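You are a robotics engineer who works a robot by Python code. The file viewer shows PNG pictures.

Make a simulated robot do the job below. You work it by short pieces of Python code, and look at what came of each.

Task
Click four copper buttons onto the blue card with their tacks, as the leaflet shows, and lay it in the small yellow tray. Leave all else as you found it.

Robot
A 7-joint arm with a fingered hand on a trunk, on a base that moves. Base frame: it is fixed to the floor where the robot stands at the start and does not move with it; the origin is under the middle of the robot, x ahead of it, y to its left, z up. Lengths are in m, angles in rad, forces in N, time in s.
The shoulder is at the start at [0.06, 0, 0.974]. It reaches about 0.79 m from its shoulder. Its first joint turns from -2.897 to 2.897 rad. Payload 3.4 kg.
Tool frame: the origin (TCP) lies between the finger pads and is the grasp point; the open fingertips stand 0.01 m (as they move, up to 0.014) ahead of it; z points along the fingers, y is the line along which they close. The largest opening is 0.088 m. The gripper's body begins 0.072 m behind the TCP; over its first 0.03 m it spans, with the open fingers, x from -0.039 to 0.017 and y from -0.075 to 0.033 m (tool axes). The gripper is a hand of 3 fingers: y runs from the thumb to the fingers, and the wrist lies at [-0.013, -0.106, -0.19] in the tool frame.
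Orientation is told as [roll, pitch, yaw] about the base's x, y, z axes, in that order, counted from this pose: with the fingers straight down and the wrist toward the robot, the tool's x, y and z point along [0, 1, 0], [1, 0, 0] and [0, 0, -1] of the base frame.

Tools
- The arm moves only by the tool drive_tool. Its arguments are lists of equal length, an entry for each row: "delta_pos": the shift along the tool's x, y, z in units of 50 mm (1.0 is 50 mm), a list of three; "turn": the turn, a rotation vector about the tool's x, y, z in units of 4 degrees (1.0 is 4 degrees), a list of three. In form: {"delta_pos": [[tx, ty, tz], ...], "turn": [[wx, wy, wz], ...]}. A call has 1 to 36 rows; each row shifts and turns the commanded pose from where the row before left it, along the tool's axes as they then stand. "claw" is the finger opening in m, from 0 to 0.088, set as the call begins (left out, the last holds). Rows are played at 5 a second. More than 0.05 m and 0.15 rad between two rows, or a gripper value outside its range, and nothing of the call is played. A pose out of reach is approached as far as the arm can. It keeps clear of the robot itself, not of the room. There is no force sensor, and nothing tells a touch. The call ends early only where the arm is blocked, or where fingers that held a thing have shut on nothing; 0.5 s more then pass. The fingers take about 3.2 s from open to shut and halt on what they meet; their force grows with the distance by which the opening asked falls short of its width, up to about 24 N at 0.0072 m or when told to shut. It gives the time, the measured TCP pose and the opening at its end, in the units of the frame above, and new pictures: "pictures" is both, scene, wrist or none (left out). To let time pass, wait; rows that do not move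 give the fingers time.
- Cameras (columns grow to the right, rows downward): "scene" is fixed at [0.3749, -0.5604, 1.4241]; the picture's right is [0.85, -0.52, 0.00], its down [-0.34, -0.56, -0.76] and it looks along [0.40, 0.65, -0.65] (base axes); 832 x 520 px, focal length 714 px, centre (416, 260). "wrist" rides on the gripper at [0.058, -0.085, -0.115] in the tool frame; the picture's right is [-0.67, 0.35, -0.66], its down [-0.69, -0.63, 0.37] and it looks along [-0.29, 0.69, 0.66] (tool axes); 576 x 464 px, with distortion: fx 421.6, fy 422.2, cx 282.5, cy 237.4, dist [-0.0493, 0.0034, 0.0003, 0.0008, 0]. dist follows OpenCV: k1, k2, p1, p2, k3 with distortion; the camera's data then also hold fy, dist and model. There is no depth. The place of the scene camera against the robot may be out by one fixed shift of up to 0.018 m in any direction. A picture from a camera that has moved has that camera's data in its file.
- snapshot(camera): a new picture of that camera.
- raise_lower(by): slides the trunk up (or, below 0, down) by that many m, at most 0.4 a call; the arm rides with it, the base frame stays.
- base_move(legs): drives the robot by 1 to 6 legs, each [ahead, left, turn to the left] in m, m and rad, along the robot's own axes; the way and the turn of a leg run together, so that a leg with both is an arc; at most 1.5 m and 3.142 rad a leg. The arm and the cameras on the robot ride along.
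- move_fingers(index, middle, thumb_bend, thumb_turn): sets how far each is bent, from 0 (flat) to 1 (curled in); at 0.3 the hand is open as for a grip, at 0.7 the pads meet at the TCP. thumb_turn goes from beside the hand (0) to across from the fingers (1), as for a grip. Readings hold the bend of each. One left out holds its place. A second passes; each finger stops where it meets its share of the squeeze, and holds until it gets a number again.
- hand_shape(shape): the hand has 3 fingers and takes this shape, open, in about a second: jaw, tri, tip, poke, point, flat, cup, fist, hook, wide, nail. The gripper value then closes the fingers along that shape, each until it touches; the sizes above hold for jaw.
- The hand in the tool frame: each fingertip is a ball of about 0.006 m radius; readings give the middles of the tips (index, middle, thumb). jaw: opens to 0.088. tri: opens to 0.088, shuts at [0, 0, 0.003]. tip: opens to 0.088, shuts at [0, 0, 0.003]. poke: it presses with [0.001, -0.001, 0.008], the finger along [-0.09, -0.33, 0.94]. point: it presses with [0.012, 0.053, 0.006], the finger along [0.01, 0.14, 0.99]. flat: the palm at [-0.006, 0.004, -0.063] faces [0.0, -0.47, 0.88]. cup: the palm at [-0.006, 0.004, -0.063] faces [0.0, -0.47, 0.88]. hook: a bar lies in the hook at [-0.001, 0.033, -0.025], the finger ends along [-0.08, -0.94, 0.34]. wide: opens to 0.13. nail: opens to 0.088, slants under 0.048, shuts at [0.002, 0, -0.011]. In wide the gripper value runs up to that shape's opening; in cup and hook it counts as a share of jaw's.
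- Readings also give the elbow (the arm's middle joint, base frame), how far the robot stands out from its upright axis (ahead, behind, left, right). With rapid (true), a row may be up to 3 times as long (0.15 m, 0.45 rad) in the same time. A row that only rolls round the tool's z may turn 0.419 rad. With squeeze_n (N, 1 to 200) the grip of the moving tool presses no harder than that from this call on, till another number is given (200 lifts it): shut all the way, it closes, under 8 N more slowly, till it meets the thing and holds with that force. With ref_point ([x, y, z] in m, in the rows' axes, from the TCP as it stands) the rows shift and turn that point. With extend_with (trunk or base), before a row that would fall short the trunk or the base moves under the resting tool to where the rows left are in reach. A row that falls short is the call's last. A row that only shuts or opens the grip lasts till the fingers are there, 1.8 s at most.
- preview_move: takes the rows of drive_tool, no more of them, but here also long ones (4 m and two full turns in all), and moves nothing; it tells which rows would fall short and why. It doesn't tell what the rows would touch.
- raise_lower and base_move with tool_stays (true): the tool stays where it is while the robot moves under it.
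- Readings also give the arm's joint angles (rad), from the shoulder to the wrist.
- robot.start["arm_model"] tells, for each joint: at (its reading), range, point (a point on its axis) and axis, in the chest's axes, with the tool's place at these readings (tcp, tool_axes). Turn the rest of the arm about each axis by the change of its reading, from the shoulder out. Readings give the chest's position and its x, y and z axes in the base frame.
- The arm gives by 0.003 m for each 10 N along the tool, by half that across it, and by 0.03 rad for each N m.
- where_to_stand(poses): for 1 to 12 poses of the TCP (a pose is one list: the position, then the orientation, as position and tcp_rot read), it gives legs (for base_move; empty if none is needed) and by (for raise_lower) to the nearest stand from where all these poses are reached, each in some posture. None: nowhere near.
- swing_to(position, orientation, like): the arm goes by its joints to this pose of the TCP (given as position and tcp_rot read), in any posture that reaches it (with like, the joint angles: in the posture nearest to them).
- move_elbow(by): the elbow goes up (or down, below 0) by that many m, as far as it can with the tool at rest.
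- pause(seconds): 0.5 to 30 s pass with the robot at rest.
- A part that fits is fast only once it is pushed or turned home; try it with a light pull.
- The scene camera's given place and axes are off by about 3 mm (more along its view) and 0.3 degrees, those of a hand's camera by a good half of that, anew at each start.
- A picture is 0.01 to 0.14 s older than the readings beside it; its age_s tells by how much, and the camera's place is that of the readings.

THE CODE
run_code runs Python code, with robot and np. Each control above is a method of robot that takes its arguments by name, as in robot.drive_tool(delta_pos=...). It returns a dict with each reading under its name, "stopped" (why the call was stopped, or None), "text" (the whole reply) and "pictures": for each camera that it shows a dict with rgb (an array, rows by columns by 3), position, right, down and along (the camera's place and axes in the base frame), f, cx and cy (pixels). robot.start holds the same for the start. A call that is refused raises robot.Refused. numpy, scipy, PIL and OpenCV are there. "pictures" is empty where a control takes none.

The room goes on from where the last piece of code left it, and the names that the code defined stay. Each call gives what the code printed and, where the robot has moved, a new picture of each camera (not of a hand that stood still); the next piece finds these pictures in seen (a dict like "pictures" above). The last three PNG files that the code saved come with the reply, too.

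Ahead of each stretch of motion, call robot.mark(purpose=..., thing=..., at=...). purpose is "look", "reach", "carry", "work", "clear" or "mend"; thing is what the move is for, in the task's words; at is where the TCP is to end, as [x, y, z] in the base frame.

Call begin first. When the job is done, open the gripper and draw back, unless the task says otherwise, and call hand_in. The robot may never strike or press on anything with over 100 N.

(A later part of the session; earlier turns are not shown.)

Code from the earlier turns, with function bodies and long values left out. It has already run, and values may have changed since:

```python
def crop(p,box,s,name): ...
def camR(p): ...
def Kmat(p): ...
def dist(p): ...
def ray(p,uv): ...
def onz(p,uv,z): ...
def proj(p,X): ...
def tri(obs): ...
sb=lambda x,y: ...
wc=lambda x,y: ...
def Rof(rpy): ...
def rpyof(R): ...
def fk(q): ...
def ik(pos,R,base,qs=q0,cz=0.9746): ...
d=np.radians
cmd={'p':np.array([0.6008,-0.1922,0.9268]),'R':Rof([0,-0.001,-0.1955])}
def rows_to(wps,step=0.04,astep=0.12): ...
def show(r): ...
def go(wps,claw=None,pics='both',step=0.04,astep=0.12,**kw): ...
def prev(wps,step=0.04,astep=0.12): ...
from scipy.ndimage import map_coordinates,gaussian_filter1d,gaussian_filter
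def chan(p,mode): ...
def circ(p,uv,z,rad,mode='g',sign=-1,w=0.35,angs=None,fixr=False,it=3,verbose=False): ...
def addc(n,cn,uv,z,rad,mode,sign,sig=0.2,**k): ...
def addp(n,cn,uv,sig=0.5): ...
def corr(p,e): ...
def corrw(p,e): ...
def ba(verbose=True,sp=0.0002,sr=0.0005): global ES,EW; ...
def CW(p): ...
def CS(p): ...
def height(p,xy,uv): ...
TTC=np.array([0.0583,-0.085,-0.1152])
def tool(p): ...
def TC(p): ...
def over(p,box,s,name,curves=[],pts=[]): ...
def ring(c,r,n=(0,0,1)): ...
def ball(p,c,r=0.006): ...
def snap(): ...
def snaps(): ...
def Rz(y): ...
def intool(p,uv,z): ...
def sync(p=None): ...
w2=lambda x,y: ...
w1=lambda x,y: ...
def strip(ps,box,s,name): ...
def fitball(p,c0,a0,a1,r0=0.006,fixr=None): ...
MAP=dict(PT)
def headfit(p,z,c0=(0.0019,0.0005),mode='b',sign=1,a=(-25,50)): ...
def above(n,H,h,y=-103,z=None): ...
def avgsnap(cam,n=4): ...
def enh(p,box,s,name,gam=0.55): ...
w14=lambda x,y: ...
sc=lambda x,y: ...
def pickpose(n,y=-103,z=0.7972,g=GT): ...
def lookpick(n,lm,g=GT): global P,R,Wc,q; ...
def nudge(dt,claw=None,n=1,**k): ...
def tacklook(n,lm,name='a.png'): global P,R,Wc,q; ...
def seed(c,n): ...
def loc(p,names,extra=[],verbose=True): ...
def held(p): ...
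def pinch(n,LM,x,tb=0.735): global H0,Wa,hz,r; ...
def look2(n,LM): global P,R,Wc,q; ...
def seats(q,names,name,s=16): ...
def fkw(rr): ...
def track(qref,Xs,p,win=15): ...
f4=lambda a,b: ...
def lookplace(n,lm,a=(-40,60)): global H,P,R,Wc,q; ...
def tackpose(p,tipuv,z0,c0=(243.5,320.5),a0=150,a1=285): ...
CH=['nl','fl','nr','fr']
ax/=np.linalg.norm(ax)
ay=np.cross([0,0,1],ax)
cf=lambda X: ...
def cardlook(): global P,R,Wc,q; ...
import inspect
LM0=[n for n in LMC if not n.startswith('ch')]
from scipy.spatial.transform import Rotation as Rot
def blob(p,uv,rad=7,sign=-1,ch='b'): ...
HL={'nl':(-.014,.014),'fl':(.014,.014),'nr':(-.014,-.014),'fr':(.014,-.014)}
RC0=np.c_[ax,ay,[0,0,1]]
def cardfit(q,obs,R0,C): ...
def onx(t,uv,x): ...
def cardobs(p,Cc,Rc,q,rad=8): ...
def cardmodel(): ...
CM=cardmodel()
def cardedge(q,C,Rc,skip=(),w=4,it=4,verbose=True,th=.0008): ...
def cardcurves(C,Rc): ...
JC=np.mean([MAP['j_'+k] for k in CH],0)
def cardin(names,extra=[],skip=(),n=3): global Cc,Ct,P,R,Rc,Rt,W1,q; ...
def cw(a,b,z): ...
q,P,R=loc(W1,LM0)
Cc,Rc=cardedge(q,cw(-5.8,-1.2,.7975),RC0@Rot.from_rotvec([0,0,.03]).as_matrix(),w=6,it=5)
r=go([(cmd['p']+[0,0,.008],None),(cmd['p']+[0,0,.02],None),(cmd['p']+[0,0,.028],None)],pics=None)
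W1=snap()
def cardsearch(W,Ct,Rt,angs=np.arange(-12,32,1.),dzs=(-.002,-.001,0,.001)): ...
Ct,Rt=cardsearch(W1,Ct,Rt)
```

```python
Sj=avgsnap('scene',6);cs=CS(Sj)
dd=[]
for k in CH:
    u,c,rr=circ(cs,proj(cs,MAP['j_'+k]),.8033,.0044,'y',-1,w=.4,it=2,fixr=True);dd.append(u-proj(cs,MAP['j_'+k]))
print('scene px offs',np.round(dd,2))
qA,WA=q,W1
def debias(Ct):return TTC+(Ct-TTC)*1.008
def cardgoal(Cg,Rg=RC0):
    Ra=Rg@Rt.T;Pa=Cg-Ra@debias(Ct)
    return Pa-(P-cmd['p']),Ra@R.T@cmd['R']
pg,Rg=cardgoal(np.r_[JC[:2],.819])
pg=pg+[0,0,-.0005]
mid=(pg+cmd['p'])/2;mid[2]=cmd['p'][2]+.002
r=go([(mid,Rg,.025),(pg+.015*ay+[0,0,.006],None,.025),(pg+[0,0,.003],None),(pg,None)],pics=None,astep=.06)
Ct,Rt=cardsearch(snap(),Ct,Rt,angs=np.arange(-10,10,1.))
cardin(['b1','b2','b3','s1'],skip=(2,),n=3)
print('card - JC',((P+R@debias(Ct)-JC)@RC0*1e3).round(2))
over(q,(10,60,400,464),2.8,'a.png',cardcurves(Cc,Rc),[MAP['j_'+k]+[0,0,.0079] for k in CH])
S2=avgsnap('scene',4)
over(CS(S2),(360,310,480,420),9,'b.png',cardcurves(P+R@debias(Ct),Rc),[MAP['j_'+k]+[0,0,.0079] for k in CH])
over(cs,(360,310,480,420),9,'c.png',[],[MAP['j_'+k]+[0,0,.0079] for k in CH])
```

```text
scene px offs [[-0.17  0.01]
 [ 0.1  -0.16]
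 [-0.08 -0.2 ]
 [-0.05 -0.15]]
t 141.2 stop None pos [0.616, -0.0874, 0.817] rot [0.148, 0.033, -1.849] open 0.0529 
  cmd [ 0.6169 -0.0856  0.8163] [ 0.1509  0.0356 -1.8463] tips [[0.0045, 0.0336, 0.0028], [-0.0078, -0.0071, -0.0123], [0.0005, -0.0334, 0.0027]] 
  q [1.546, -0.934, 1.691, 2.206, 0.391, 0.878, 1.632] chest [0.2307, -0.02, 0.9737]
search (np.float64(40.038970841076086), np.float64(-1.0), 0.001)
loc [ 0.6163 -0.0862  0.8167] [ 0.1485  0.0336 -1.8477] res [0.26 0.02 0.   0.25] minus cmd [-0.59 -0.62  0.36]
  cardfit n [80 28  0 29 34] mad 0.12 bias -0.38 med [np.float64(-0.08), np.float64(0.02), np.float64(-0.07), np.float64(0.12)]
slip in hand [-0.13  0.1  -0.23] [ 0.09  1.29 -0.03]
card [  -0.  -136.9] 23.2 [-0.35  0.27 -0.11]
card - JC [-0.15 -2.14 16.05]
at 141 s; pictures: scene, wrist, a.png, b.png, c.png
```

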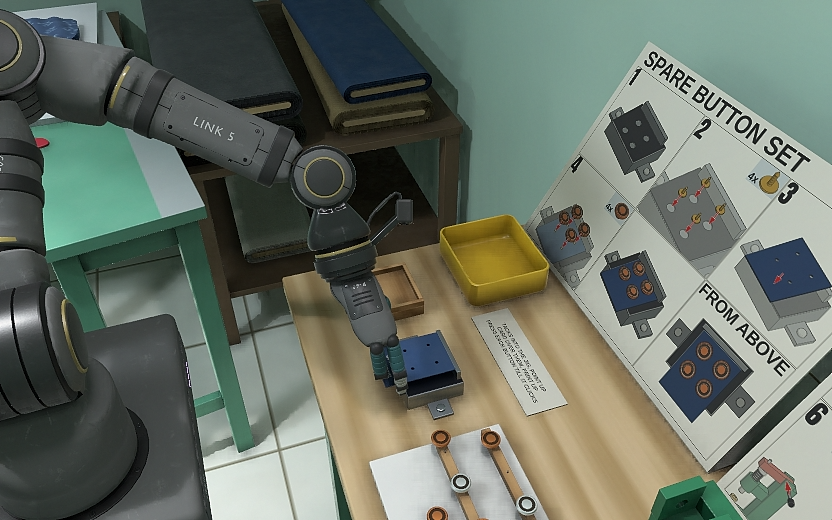

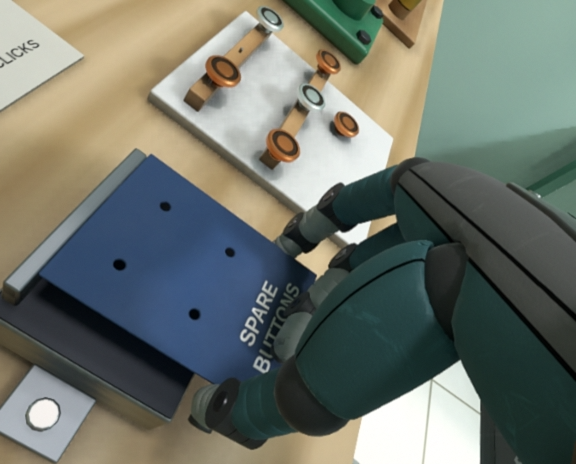

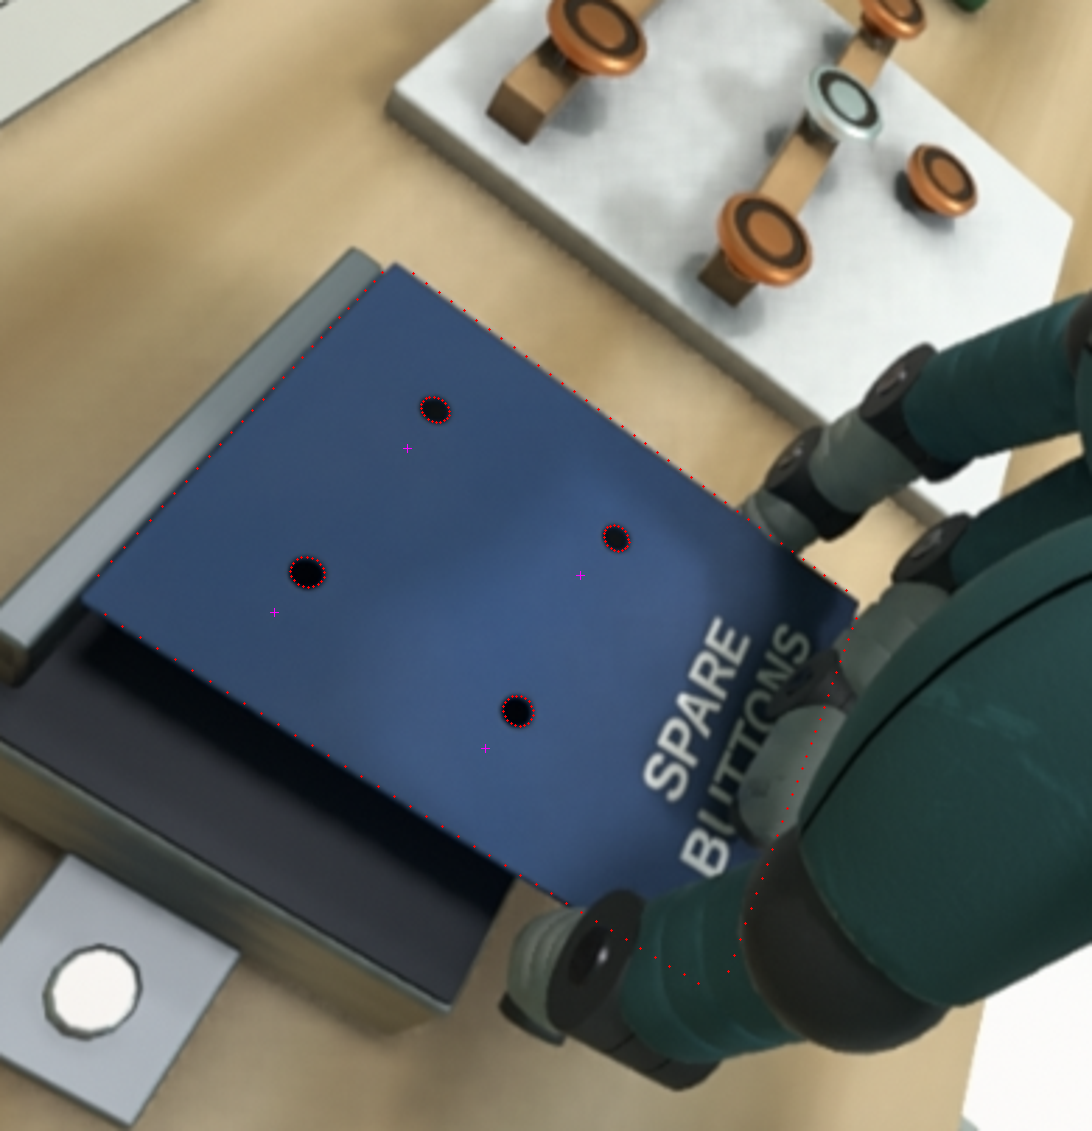

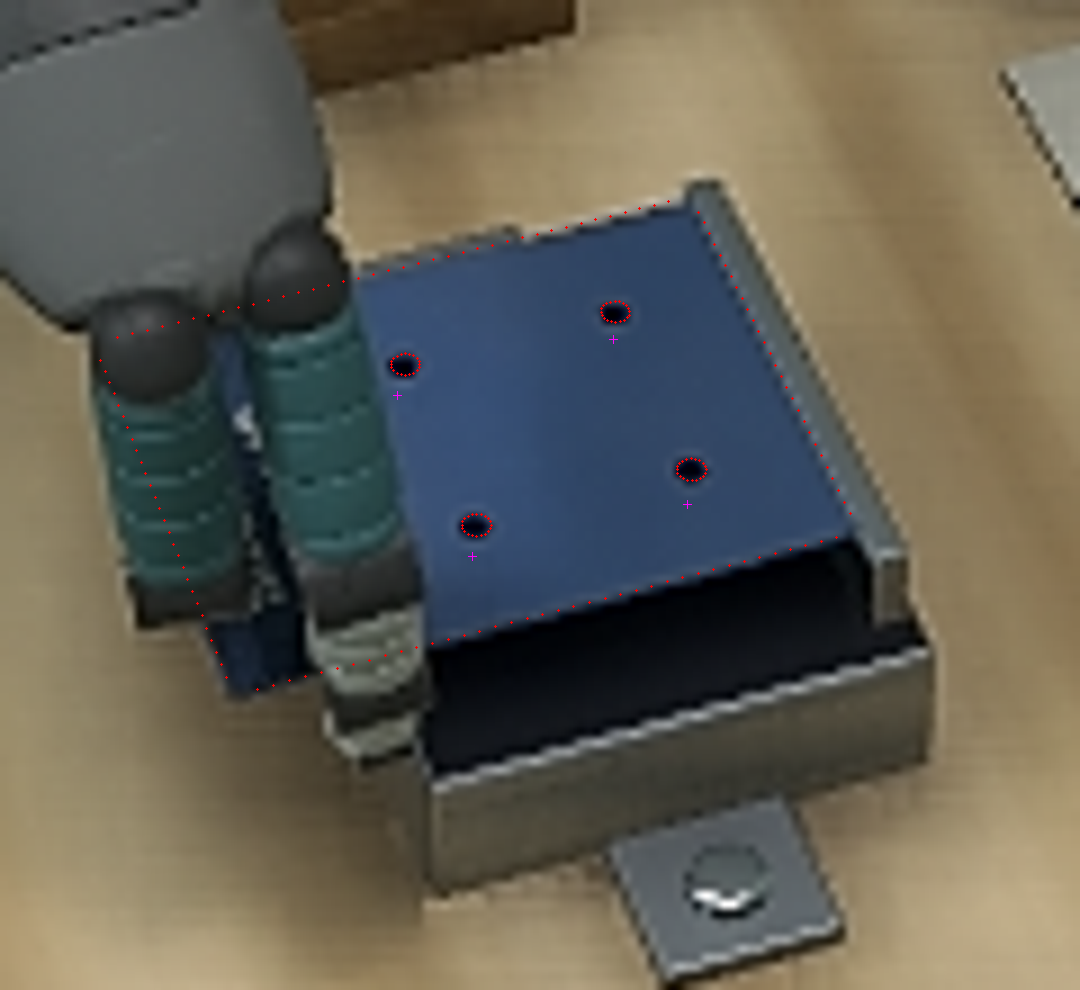

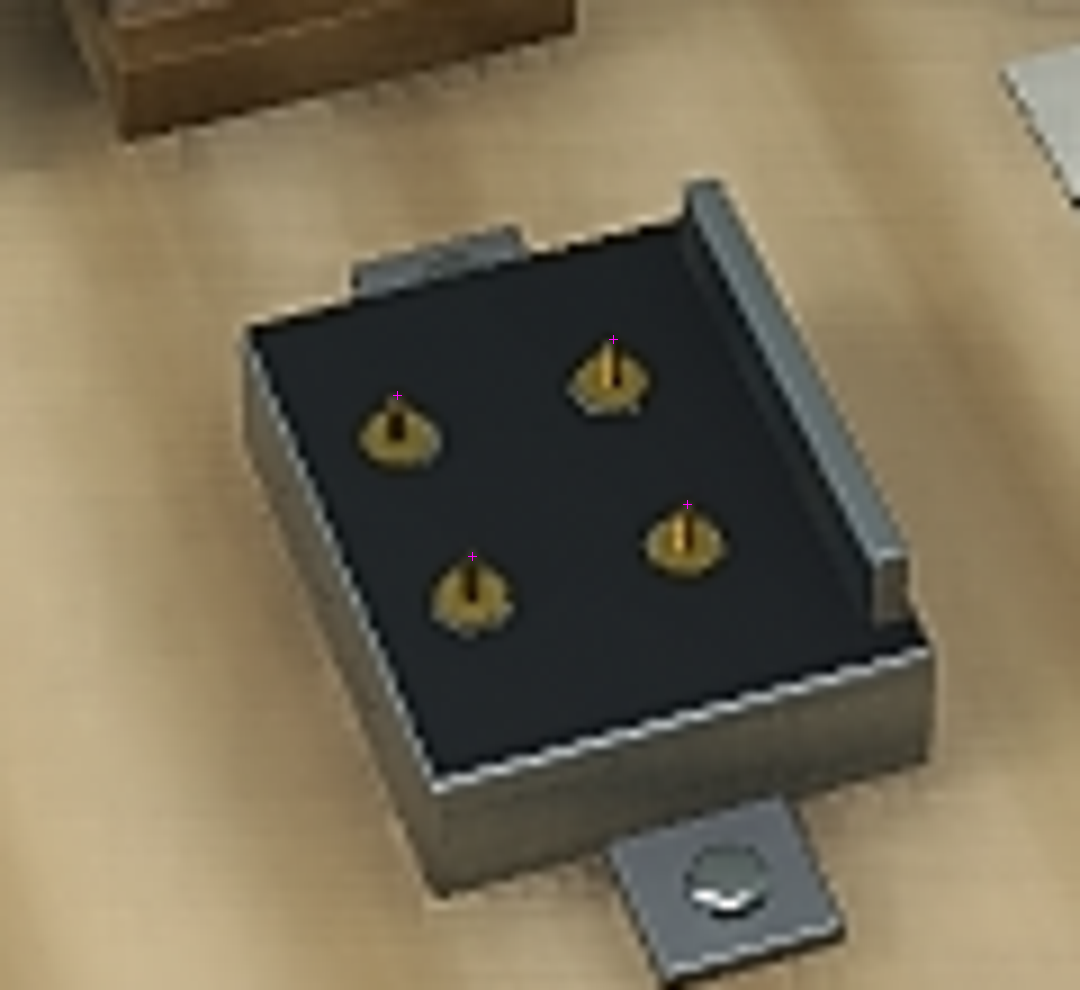

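```python
jf=lambda X:((X-JC)@RC0*1e3).round(2)
def tipsw():return P+(np.array(r['fingertips'])+[.0005,.0007,.0012])@R.T
print('tips',[jf(x) for x in tipsw()])
print('tacks',{k:jf(MAP['j_'+k])[:2]-np.array(HL[k])*1e3 for k in CH})
def sceneholes(S2,C,Rc):
    cs=CS(S2);o=[]
    for k in CH:
        u0=proj(cs,C+Rc@np.r_[HL[k],-.0004]);u=blob(S2,u0,3);o.append(u-u0)
    print('scene hole offs',np.round(np.array(o)-np.mean(dd,0),2).tolist())
sceneholes(S2,P+R@debias(Ct),Rc)
def cardstep(dv,n=1,mid=None):
    global r,S2
    tg=cmd['p']+RC0@np.array(dv)*1e-3
    w=[(tg,None)] if mid is None else [(cmd['p']+RC0@np.array(m)*1e-3,None) for m in mid]+[(tg,None)]
    r=go(w,pics=None)
    cardin(['b1','b2','b3','s1'],skip=(2,),n=3)
    print('card - JC',jf(P+R@debias(Ct)),'tips',[jf(x) for x in tipsw()])
    S2=avgsnap('scene',4);sceneholes(S2,P+R@debias(Ct),Rc)
    qq=dict(q);qq['rgb']=(255*(q['rgb']/255.)**.6).astype(np.uint8)
    over(qq,(95,185,255,335),7,'a.png',[],[MAP['j_'+k]+[0,0,.0079] for k in CH])
    over(CS(S2),(360,310,480,420),9,'b.png')
cardstep([.15,2.1,-6],mid=[[.15,2.1,-3]])
```

```text
tips [array([-34.67, -35.36,   8.98]), array([-46.48,   5.71,  23.46]), array([-34.37,  31.74,  10.74])]
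tacks {'nl': array([-0.47,  0.2 ]), 'fl': array([0.52, 0.3 ]), 'nr': array([-0.02,  0.15]), 'fr': array([-0.03, -0.65])}
scene hole offs [[-0.36, 0.28], [-0.3, 0.22], [-0.37, 0.13], [-0.2, -0.09]]
t 142.2 stop None pos [0.6171, -0.0862, 0.8109] rot [0.148, 0.031, -1.849] open 0.0529 
  cmd [ 0.6175 -0.0836  0.8103] [ 0.1509  0.0356 -1.8463] tips [[0.0045, 0.0336, 0.0028], [-0.0078, -0.0071, -0.0123], [0.0005, -0.0334, 0.0027]] 
  q [1.552, -0.942, 1.712, 2.204, 0.403, 0.871, 1.642] chest [0.2307, -0.02, 0.9737]
loc [ 0.6173 -0.083   0.8109] [ 0.1488  0.0332 -1.8481] res [0.14 0.09 0.04 0.14] minus cmd [-0.13  0.51  0.6 ]
  cardfit n [77 28  0 30 34] mad 0.18 bias -0.27 med [np.float64(-0.05), np.float64(0.06), np.float64(-0.03), np.float64(0.02)]
slip in hand [-0.11  0.39  0.55] [-0.74 -0.3   0.11]
card [   0.3 -134. ] 16.9 [-1.12 -0.04 -0.02]
card - JC [0.15 0.78 9.73] tips [array([-34.33, -32.06,   3.24]), array([-46.12,   9.03,  17.7 ]), array([-33.99,  35.04,   4.97])]
scene hole offs [[-0.79, 0.23], [-0.05, 0.0], [0.08, 0.03], [-0.04, 0.04]]
at 142 s; pictures: scene, wrist, a.png, b.png
```

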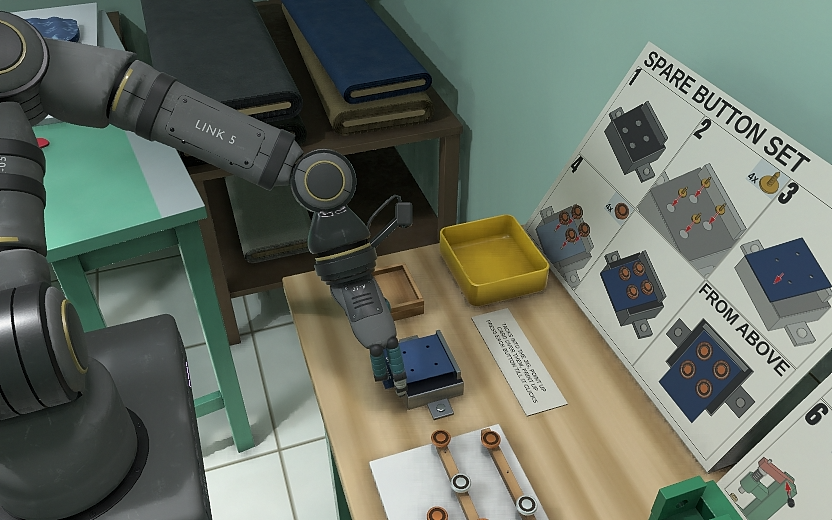

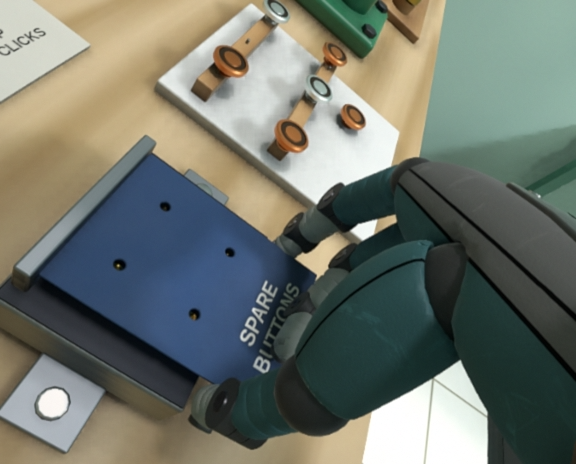

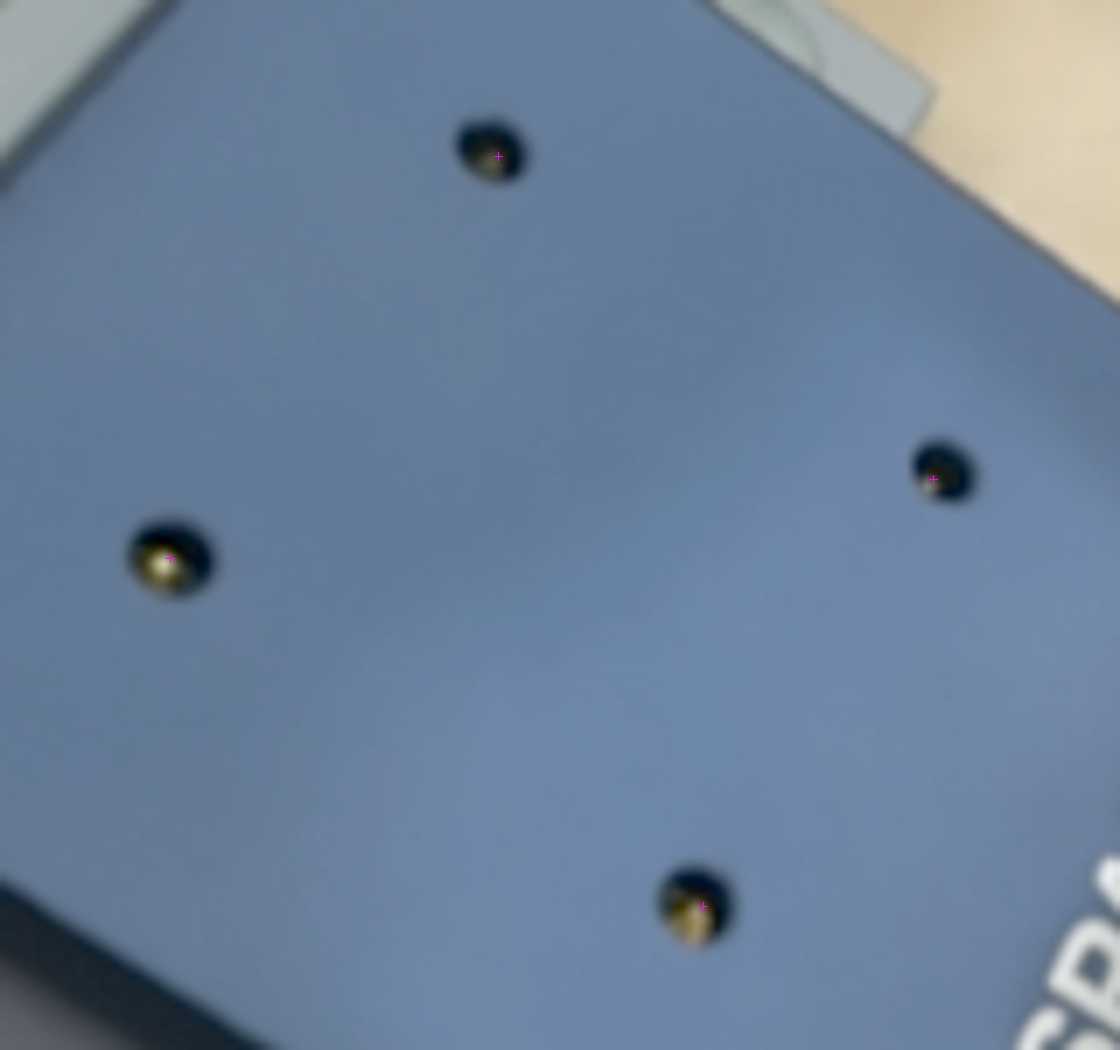

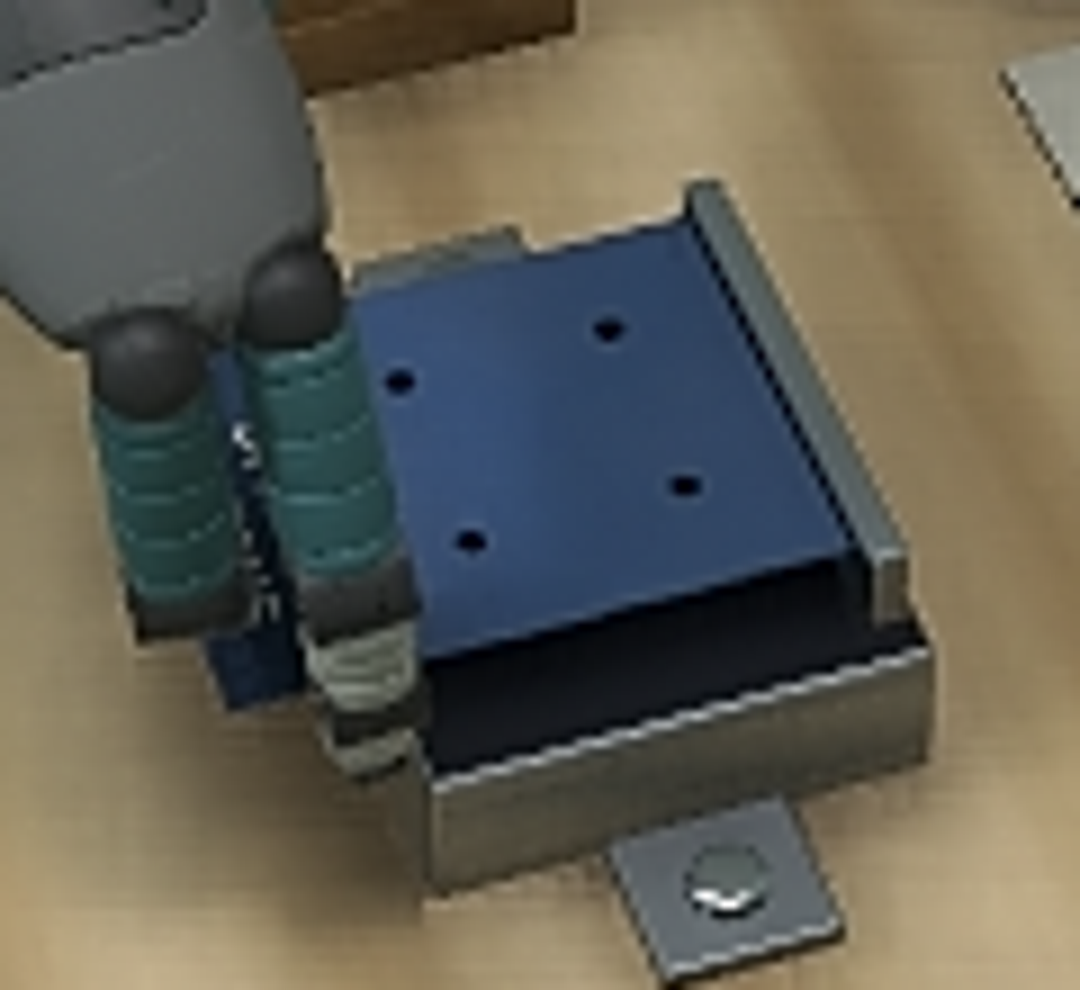

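```python
CtK,RtK=Ct.copy(),Rt.copy()
cardstep([-.1,-.7,-4.5],mid=[[-.1,-.7,-1.8]])
```

```text
t 143.1 stop None pos [0.616, -0.0871, 0.8059] rot [0.148, 0.031, -1.849] open 0.0529 
  cmd [ 0.6172 -0.0842  0.8058] [ 0.1509  0.0356 -1.8463] tips [[0.0045, 0.0336, 0.0028], [-0.0078, -0.0071, -0.0123], [0.0005, -0.0334, 0.0027]] 
  q [1.559, -0.948, 1.726, 2.208, 0.41, 0.86, 1.644] chest [0.2307, -0.02, 0.9737]
loc [ 0.6164 -0.0837  0.8062] [ 0.149   0.033  -1.8485] res [0.25 0.13 0.04 0.09] minus cmd [-0.85  0.51  0.44]
  cardfit n [79 28  0 30 33] mad 0.17 bias -0.22 med [np.float64(-0.15), np.float64(0.08), np.float64(-0.02), np.float64(0.04)]
slip in hand [-0.04  0.04  0.08] [0.03 0.05 0.01]
card [  -0.6 -134.9] 12.2 [-1.1   0.   -0.03]
card - JC [-0.68 -0.13  4.99] tips [array([-35.14, -32.92,  -1.41]), array([-46.92,   8.17,  13.03]), array([-34.78,  34.18,   0.31])]
scene hole offs [[-0.37, -0.64], [0.13, -0.73], [-0.24, -0.48], [0.13, -0.27]]
at 143 s; pictures: scene, wrist, a.png, b.png
```

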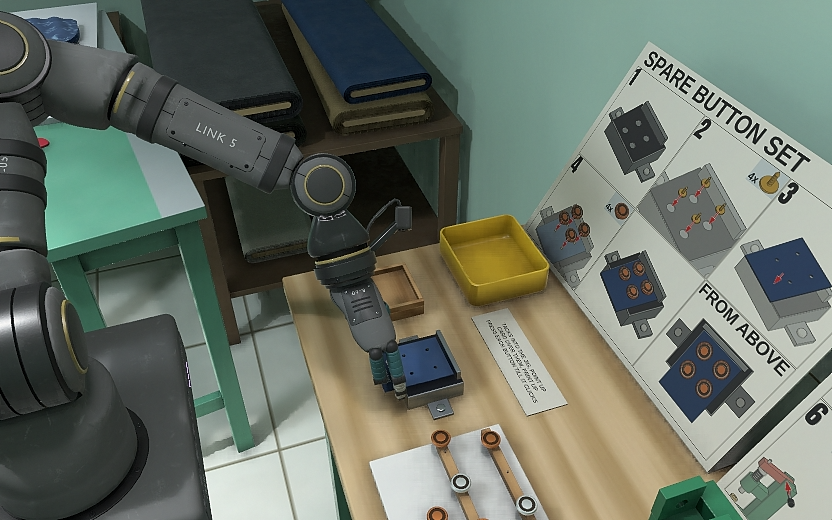

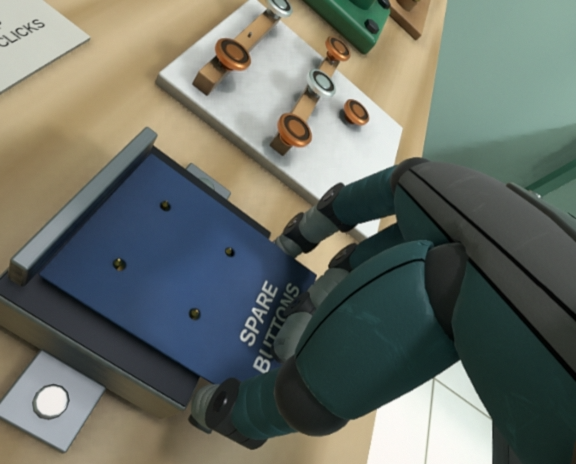

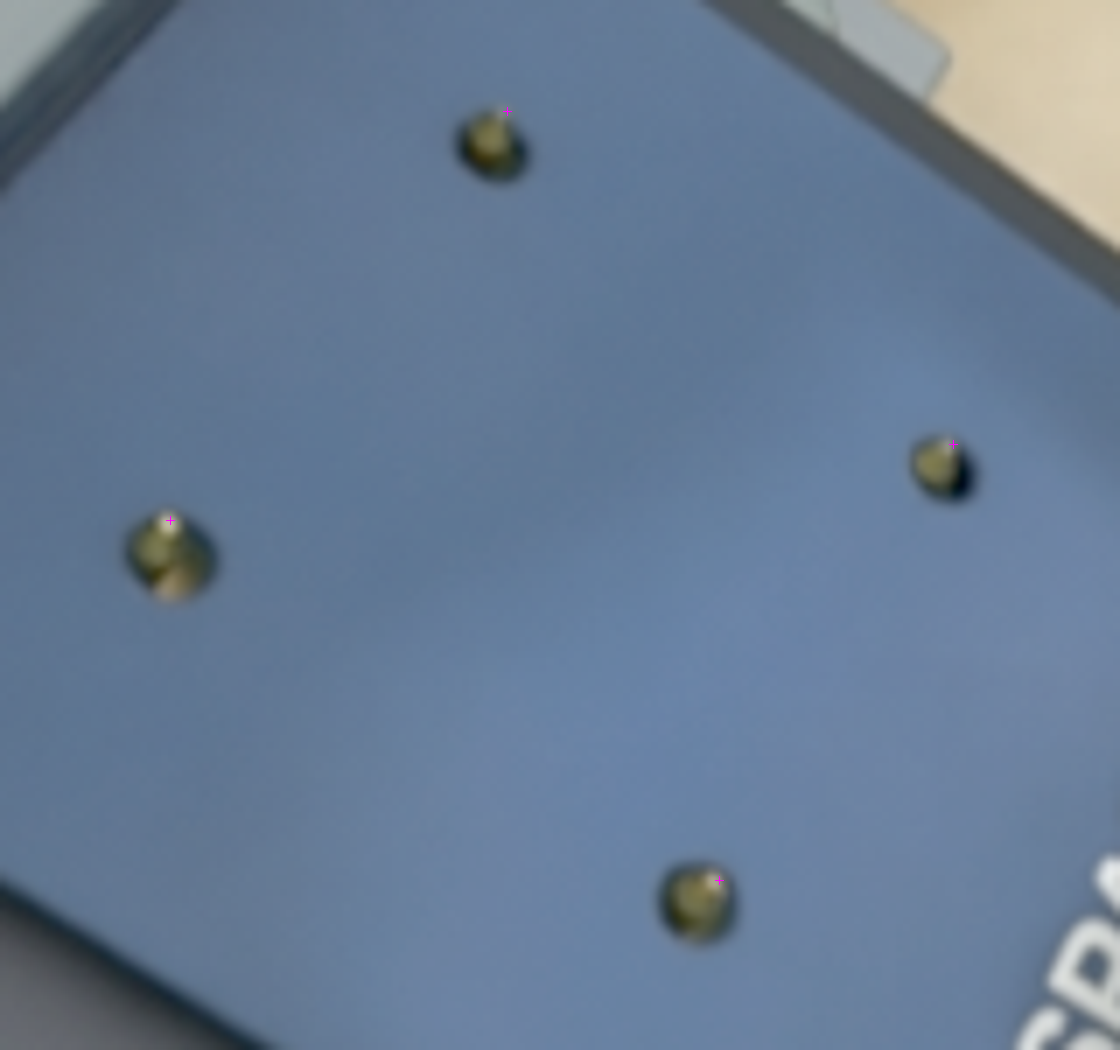

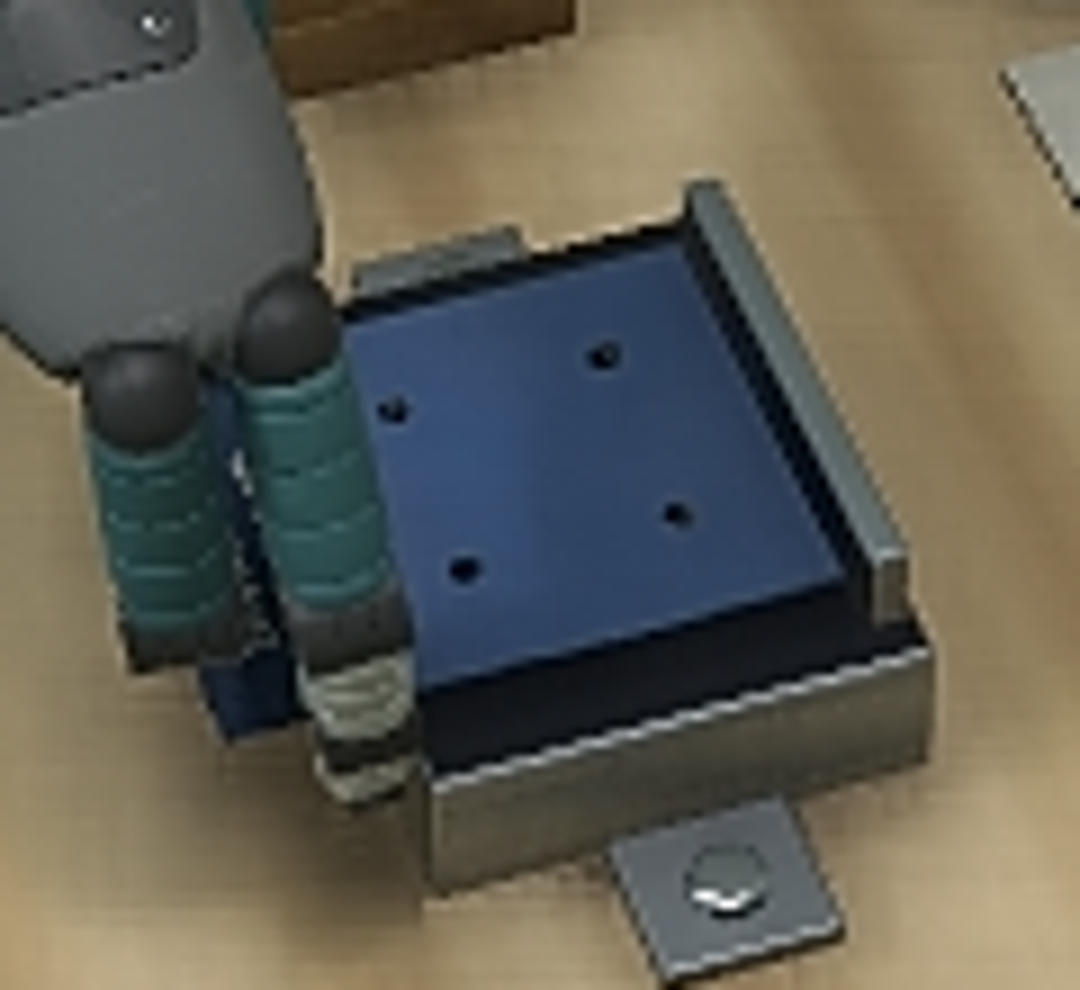

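```python
r=go([(cmd['p']+RC0@np.array([.0005,0,-.0032]),None)],pics=None,squeeze_n=8)
robot.mark(purpose='clear',thing='blue card',at=list(cmd['p']+[0,0,.03]))
r=robot.move_fingers(index=0.38,thumb_bend=0.38);print(r['bend'],r['fingertips'],r['opening'],r['stopped'])
cardin(['b1','b2','b3','s1'],skip=(2,),n=4)
print('card - JC',jf(P+R@debias(Ct)),'tips',[jf(x) for x in tipsw()])
qq=dict(q);qq['rgb']=(255*(q['rgb']/255.)**.6).astype(np.uint8)
over(qq,(95,175,255,335),7,'a.png',[],[MAP['j_'+k]+[0,0,.0079] for k in CH])
over(qq,(180,0,400,170),5,'b.png')
qB,WB=q,W1
```

```text
t 143.8 stop None pos [0.6169, -0.0866, 0.8046] rot [0.148, 0.031, -1.849] open 0.0538 
  cmd [ 0.6177 -0.0843  0.8026] [ 0.1509  0.0356 -1.8463] tips [[0.0045, 0.0337, 0.0041], [-0.0078, -0.0071, -0.0123], [-0.0018, -0.035, 0.0023]] 
  q [1.567, -0.951, 1.737, 2.206, 0.415, 0.853, 1.646] chest [0.2307, -0.02, 0.9737]
[0.37, 0.79, 0.38, 1.0] [[0.0055, 0.0417, 0.0036], [-0.0078, -0.0071, -0.0123], [-0.0035, -0.042, 0.001]] 0.0688 None
loc [ 0.6171 -0.0835  0.8038] [ 0.1494  0.0345 -1.8476] res [0.36 0.05 0.08 0.14] minus cmd [-0.65  0.86  1.21]
  cardfit n [66 25  0 34 36] mad 0.14 bias -0.87 med [np.float64(0.02), np.float64(-0.08), np.float64(0.02), np.float64(0.02)]
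slip in hand [-0.6  -0.32  1.08] [ 0.51 -0.46 -1.68]
card [  -0.3 -134.1] 8.6 [-0.51 -0.5  -1.66]
card - JC [-0.47  0.68  1.42] tips [array([-33.9 , -40.65,  -4.81]), array([-46.31,   8.54,  10.61]), array([-37.85,  43.38,  -0.69])]
at 145 s; pictures: scene, wrist, a.png, b.png
```

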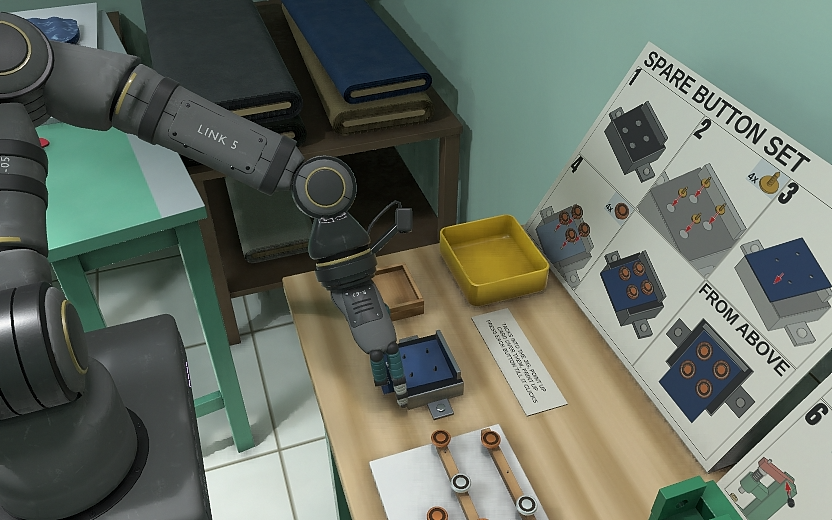

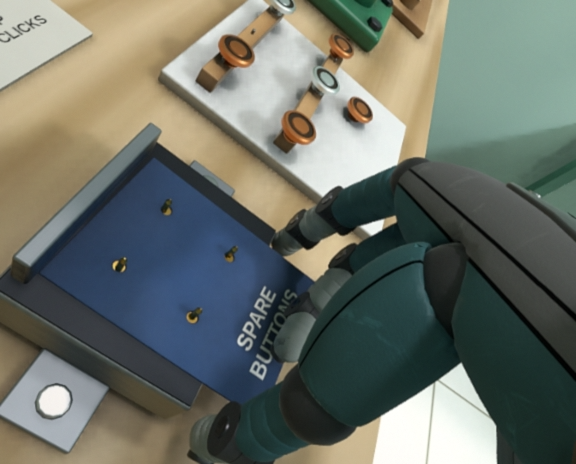

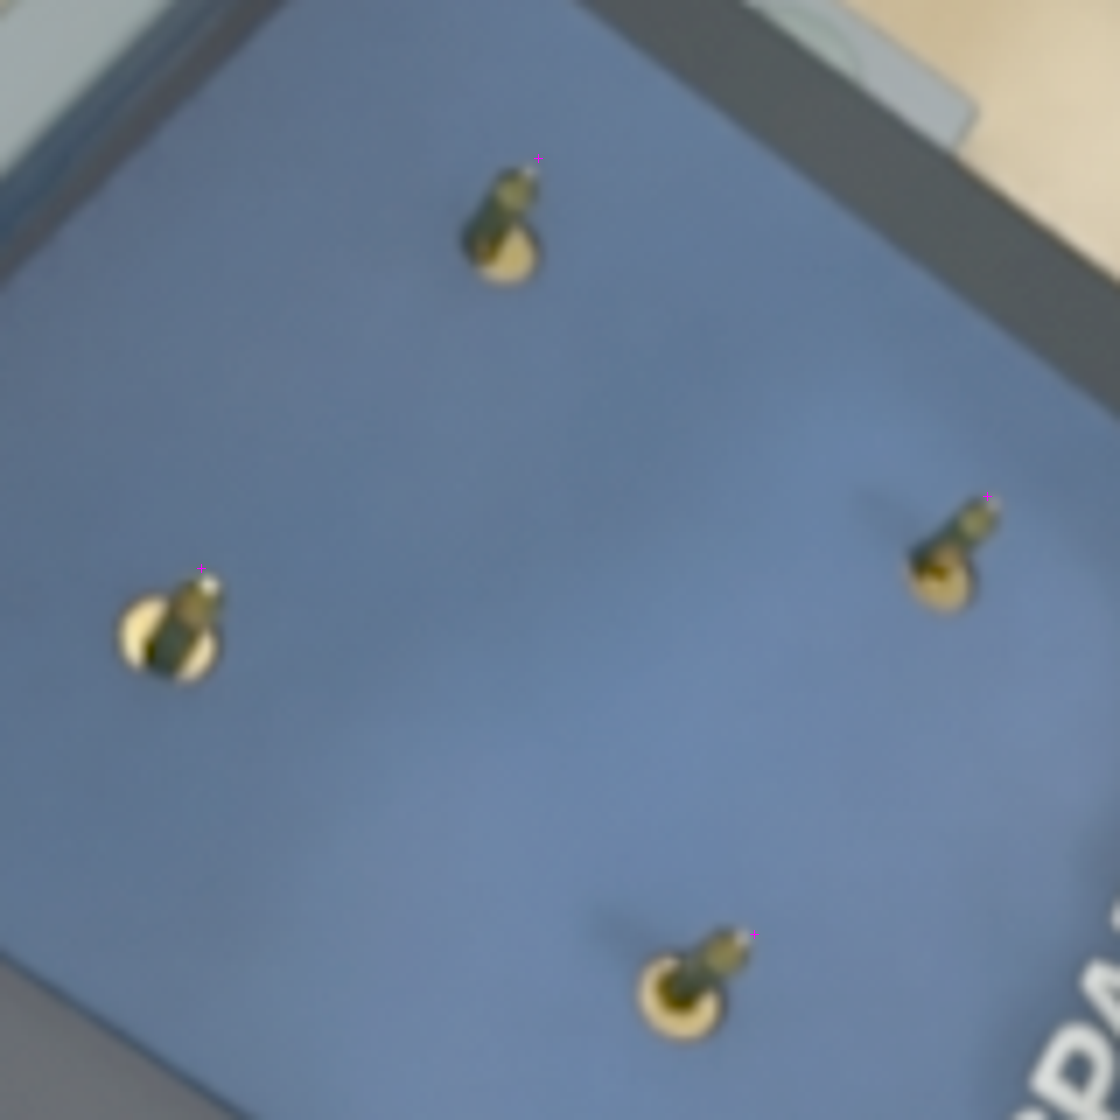

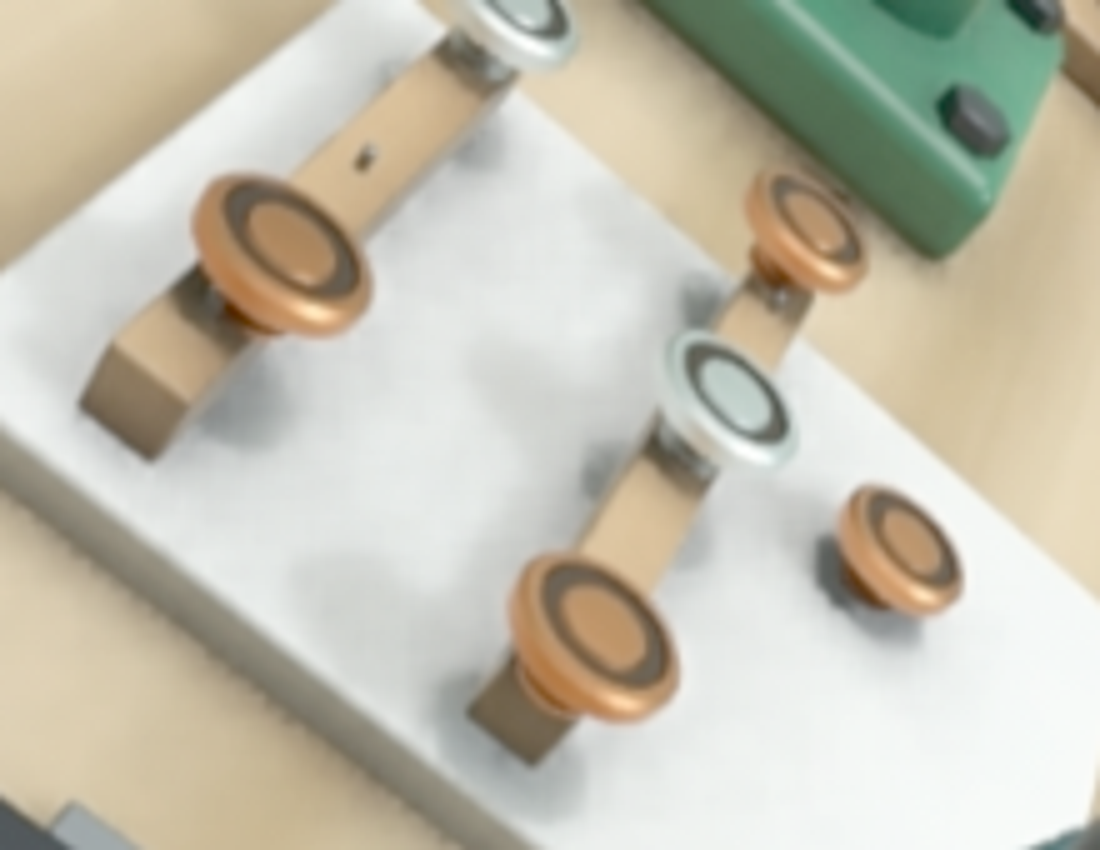

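```python
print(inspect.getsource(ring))
def btn(c,R_=np.eye(3),prof=((.005,0),(.008,0),(.01,-.0015),(.01,-.003),(.005,-.01))):
    A=np.linspace(0,2*np.pi,40,endpoint=False);return [c+np.c_[rr*np.cos(A),rr*np.sin(A),0*A+z]@R_.T for rr,z in prof]
over(q,(265,100,330,165),15,'a.png',btn(MAP['b1']))
over(q,(330,85,385,140),17,'b.png',btn(MAP['b3']))
for yaw in (-138,-147):
    w=[(cmd['p']+[0,0,.03],None),(MAP['b1']+[0,0,.03],yaw),(MAP['b1']+[0,0,.002],None),(MAP['b1']+[0,0,.03],None),(MAP['j_nr']+[0,0,.035],None),(MAP['j_nr']+[0,0,.012],None)]
    prev(w)
print([(j['range']) for j in robot.start['arm_model']['joints']] if 'joints' in robot.start['arm_model'] else robot.start['arm_model'].keys())
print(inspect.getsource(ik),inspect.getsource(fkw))
```

```text
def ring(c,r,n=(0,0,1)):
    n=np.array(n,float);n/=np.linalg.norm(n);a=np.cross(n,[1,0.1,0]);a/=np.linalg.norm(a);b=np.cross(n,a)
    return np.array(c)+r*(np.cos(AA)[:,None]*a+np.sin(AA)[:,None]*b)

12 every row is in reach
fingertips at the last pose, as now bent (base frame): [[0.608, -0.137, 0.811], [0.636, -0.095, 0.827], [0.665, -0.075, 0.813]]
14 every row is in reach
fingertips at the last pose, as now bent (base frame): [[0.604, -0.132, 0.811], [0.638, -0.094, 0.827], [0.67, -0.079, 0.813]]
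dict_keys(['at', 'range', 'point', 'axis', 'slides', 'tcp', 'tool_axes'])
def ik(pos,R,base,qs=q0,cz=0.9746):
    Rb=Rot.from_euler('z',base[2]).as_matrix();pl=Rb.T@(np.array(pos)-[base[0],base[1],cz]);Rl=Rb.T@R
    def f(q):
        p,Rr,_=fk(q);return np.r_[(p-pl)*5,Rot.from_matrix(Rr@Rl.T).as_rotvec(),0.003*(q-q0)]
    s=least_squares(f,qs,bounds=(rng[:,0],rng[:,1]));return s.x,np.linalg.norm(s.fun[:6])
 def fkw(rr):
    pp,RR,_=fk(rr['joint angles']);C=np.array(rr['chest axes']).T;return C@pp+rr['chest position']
at 145 s; pictures: scene, wrist, a.png, b.png
```

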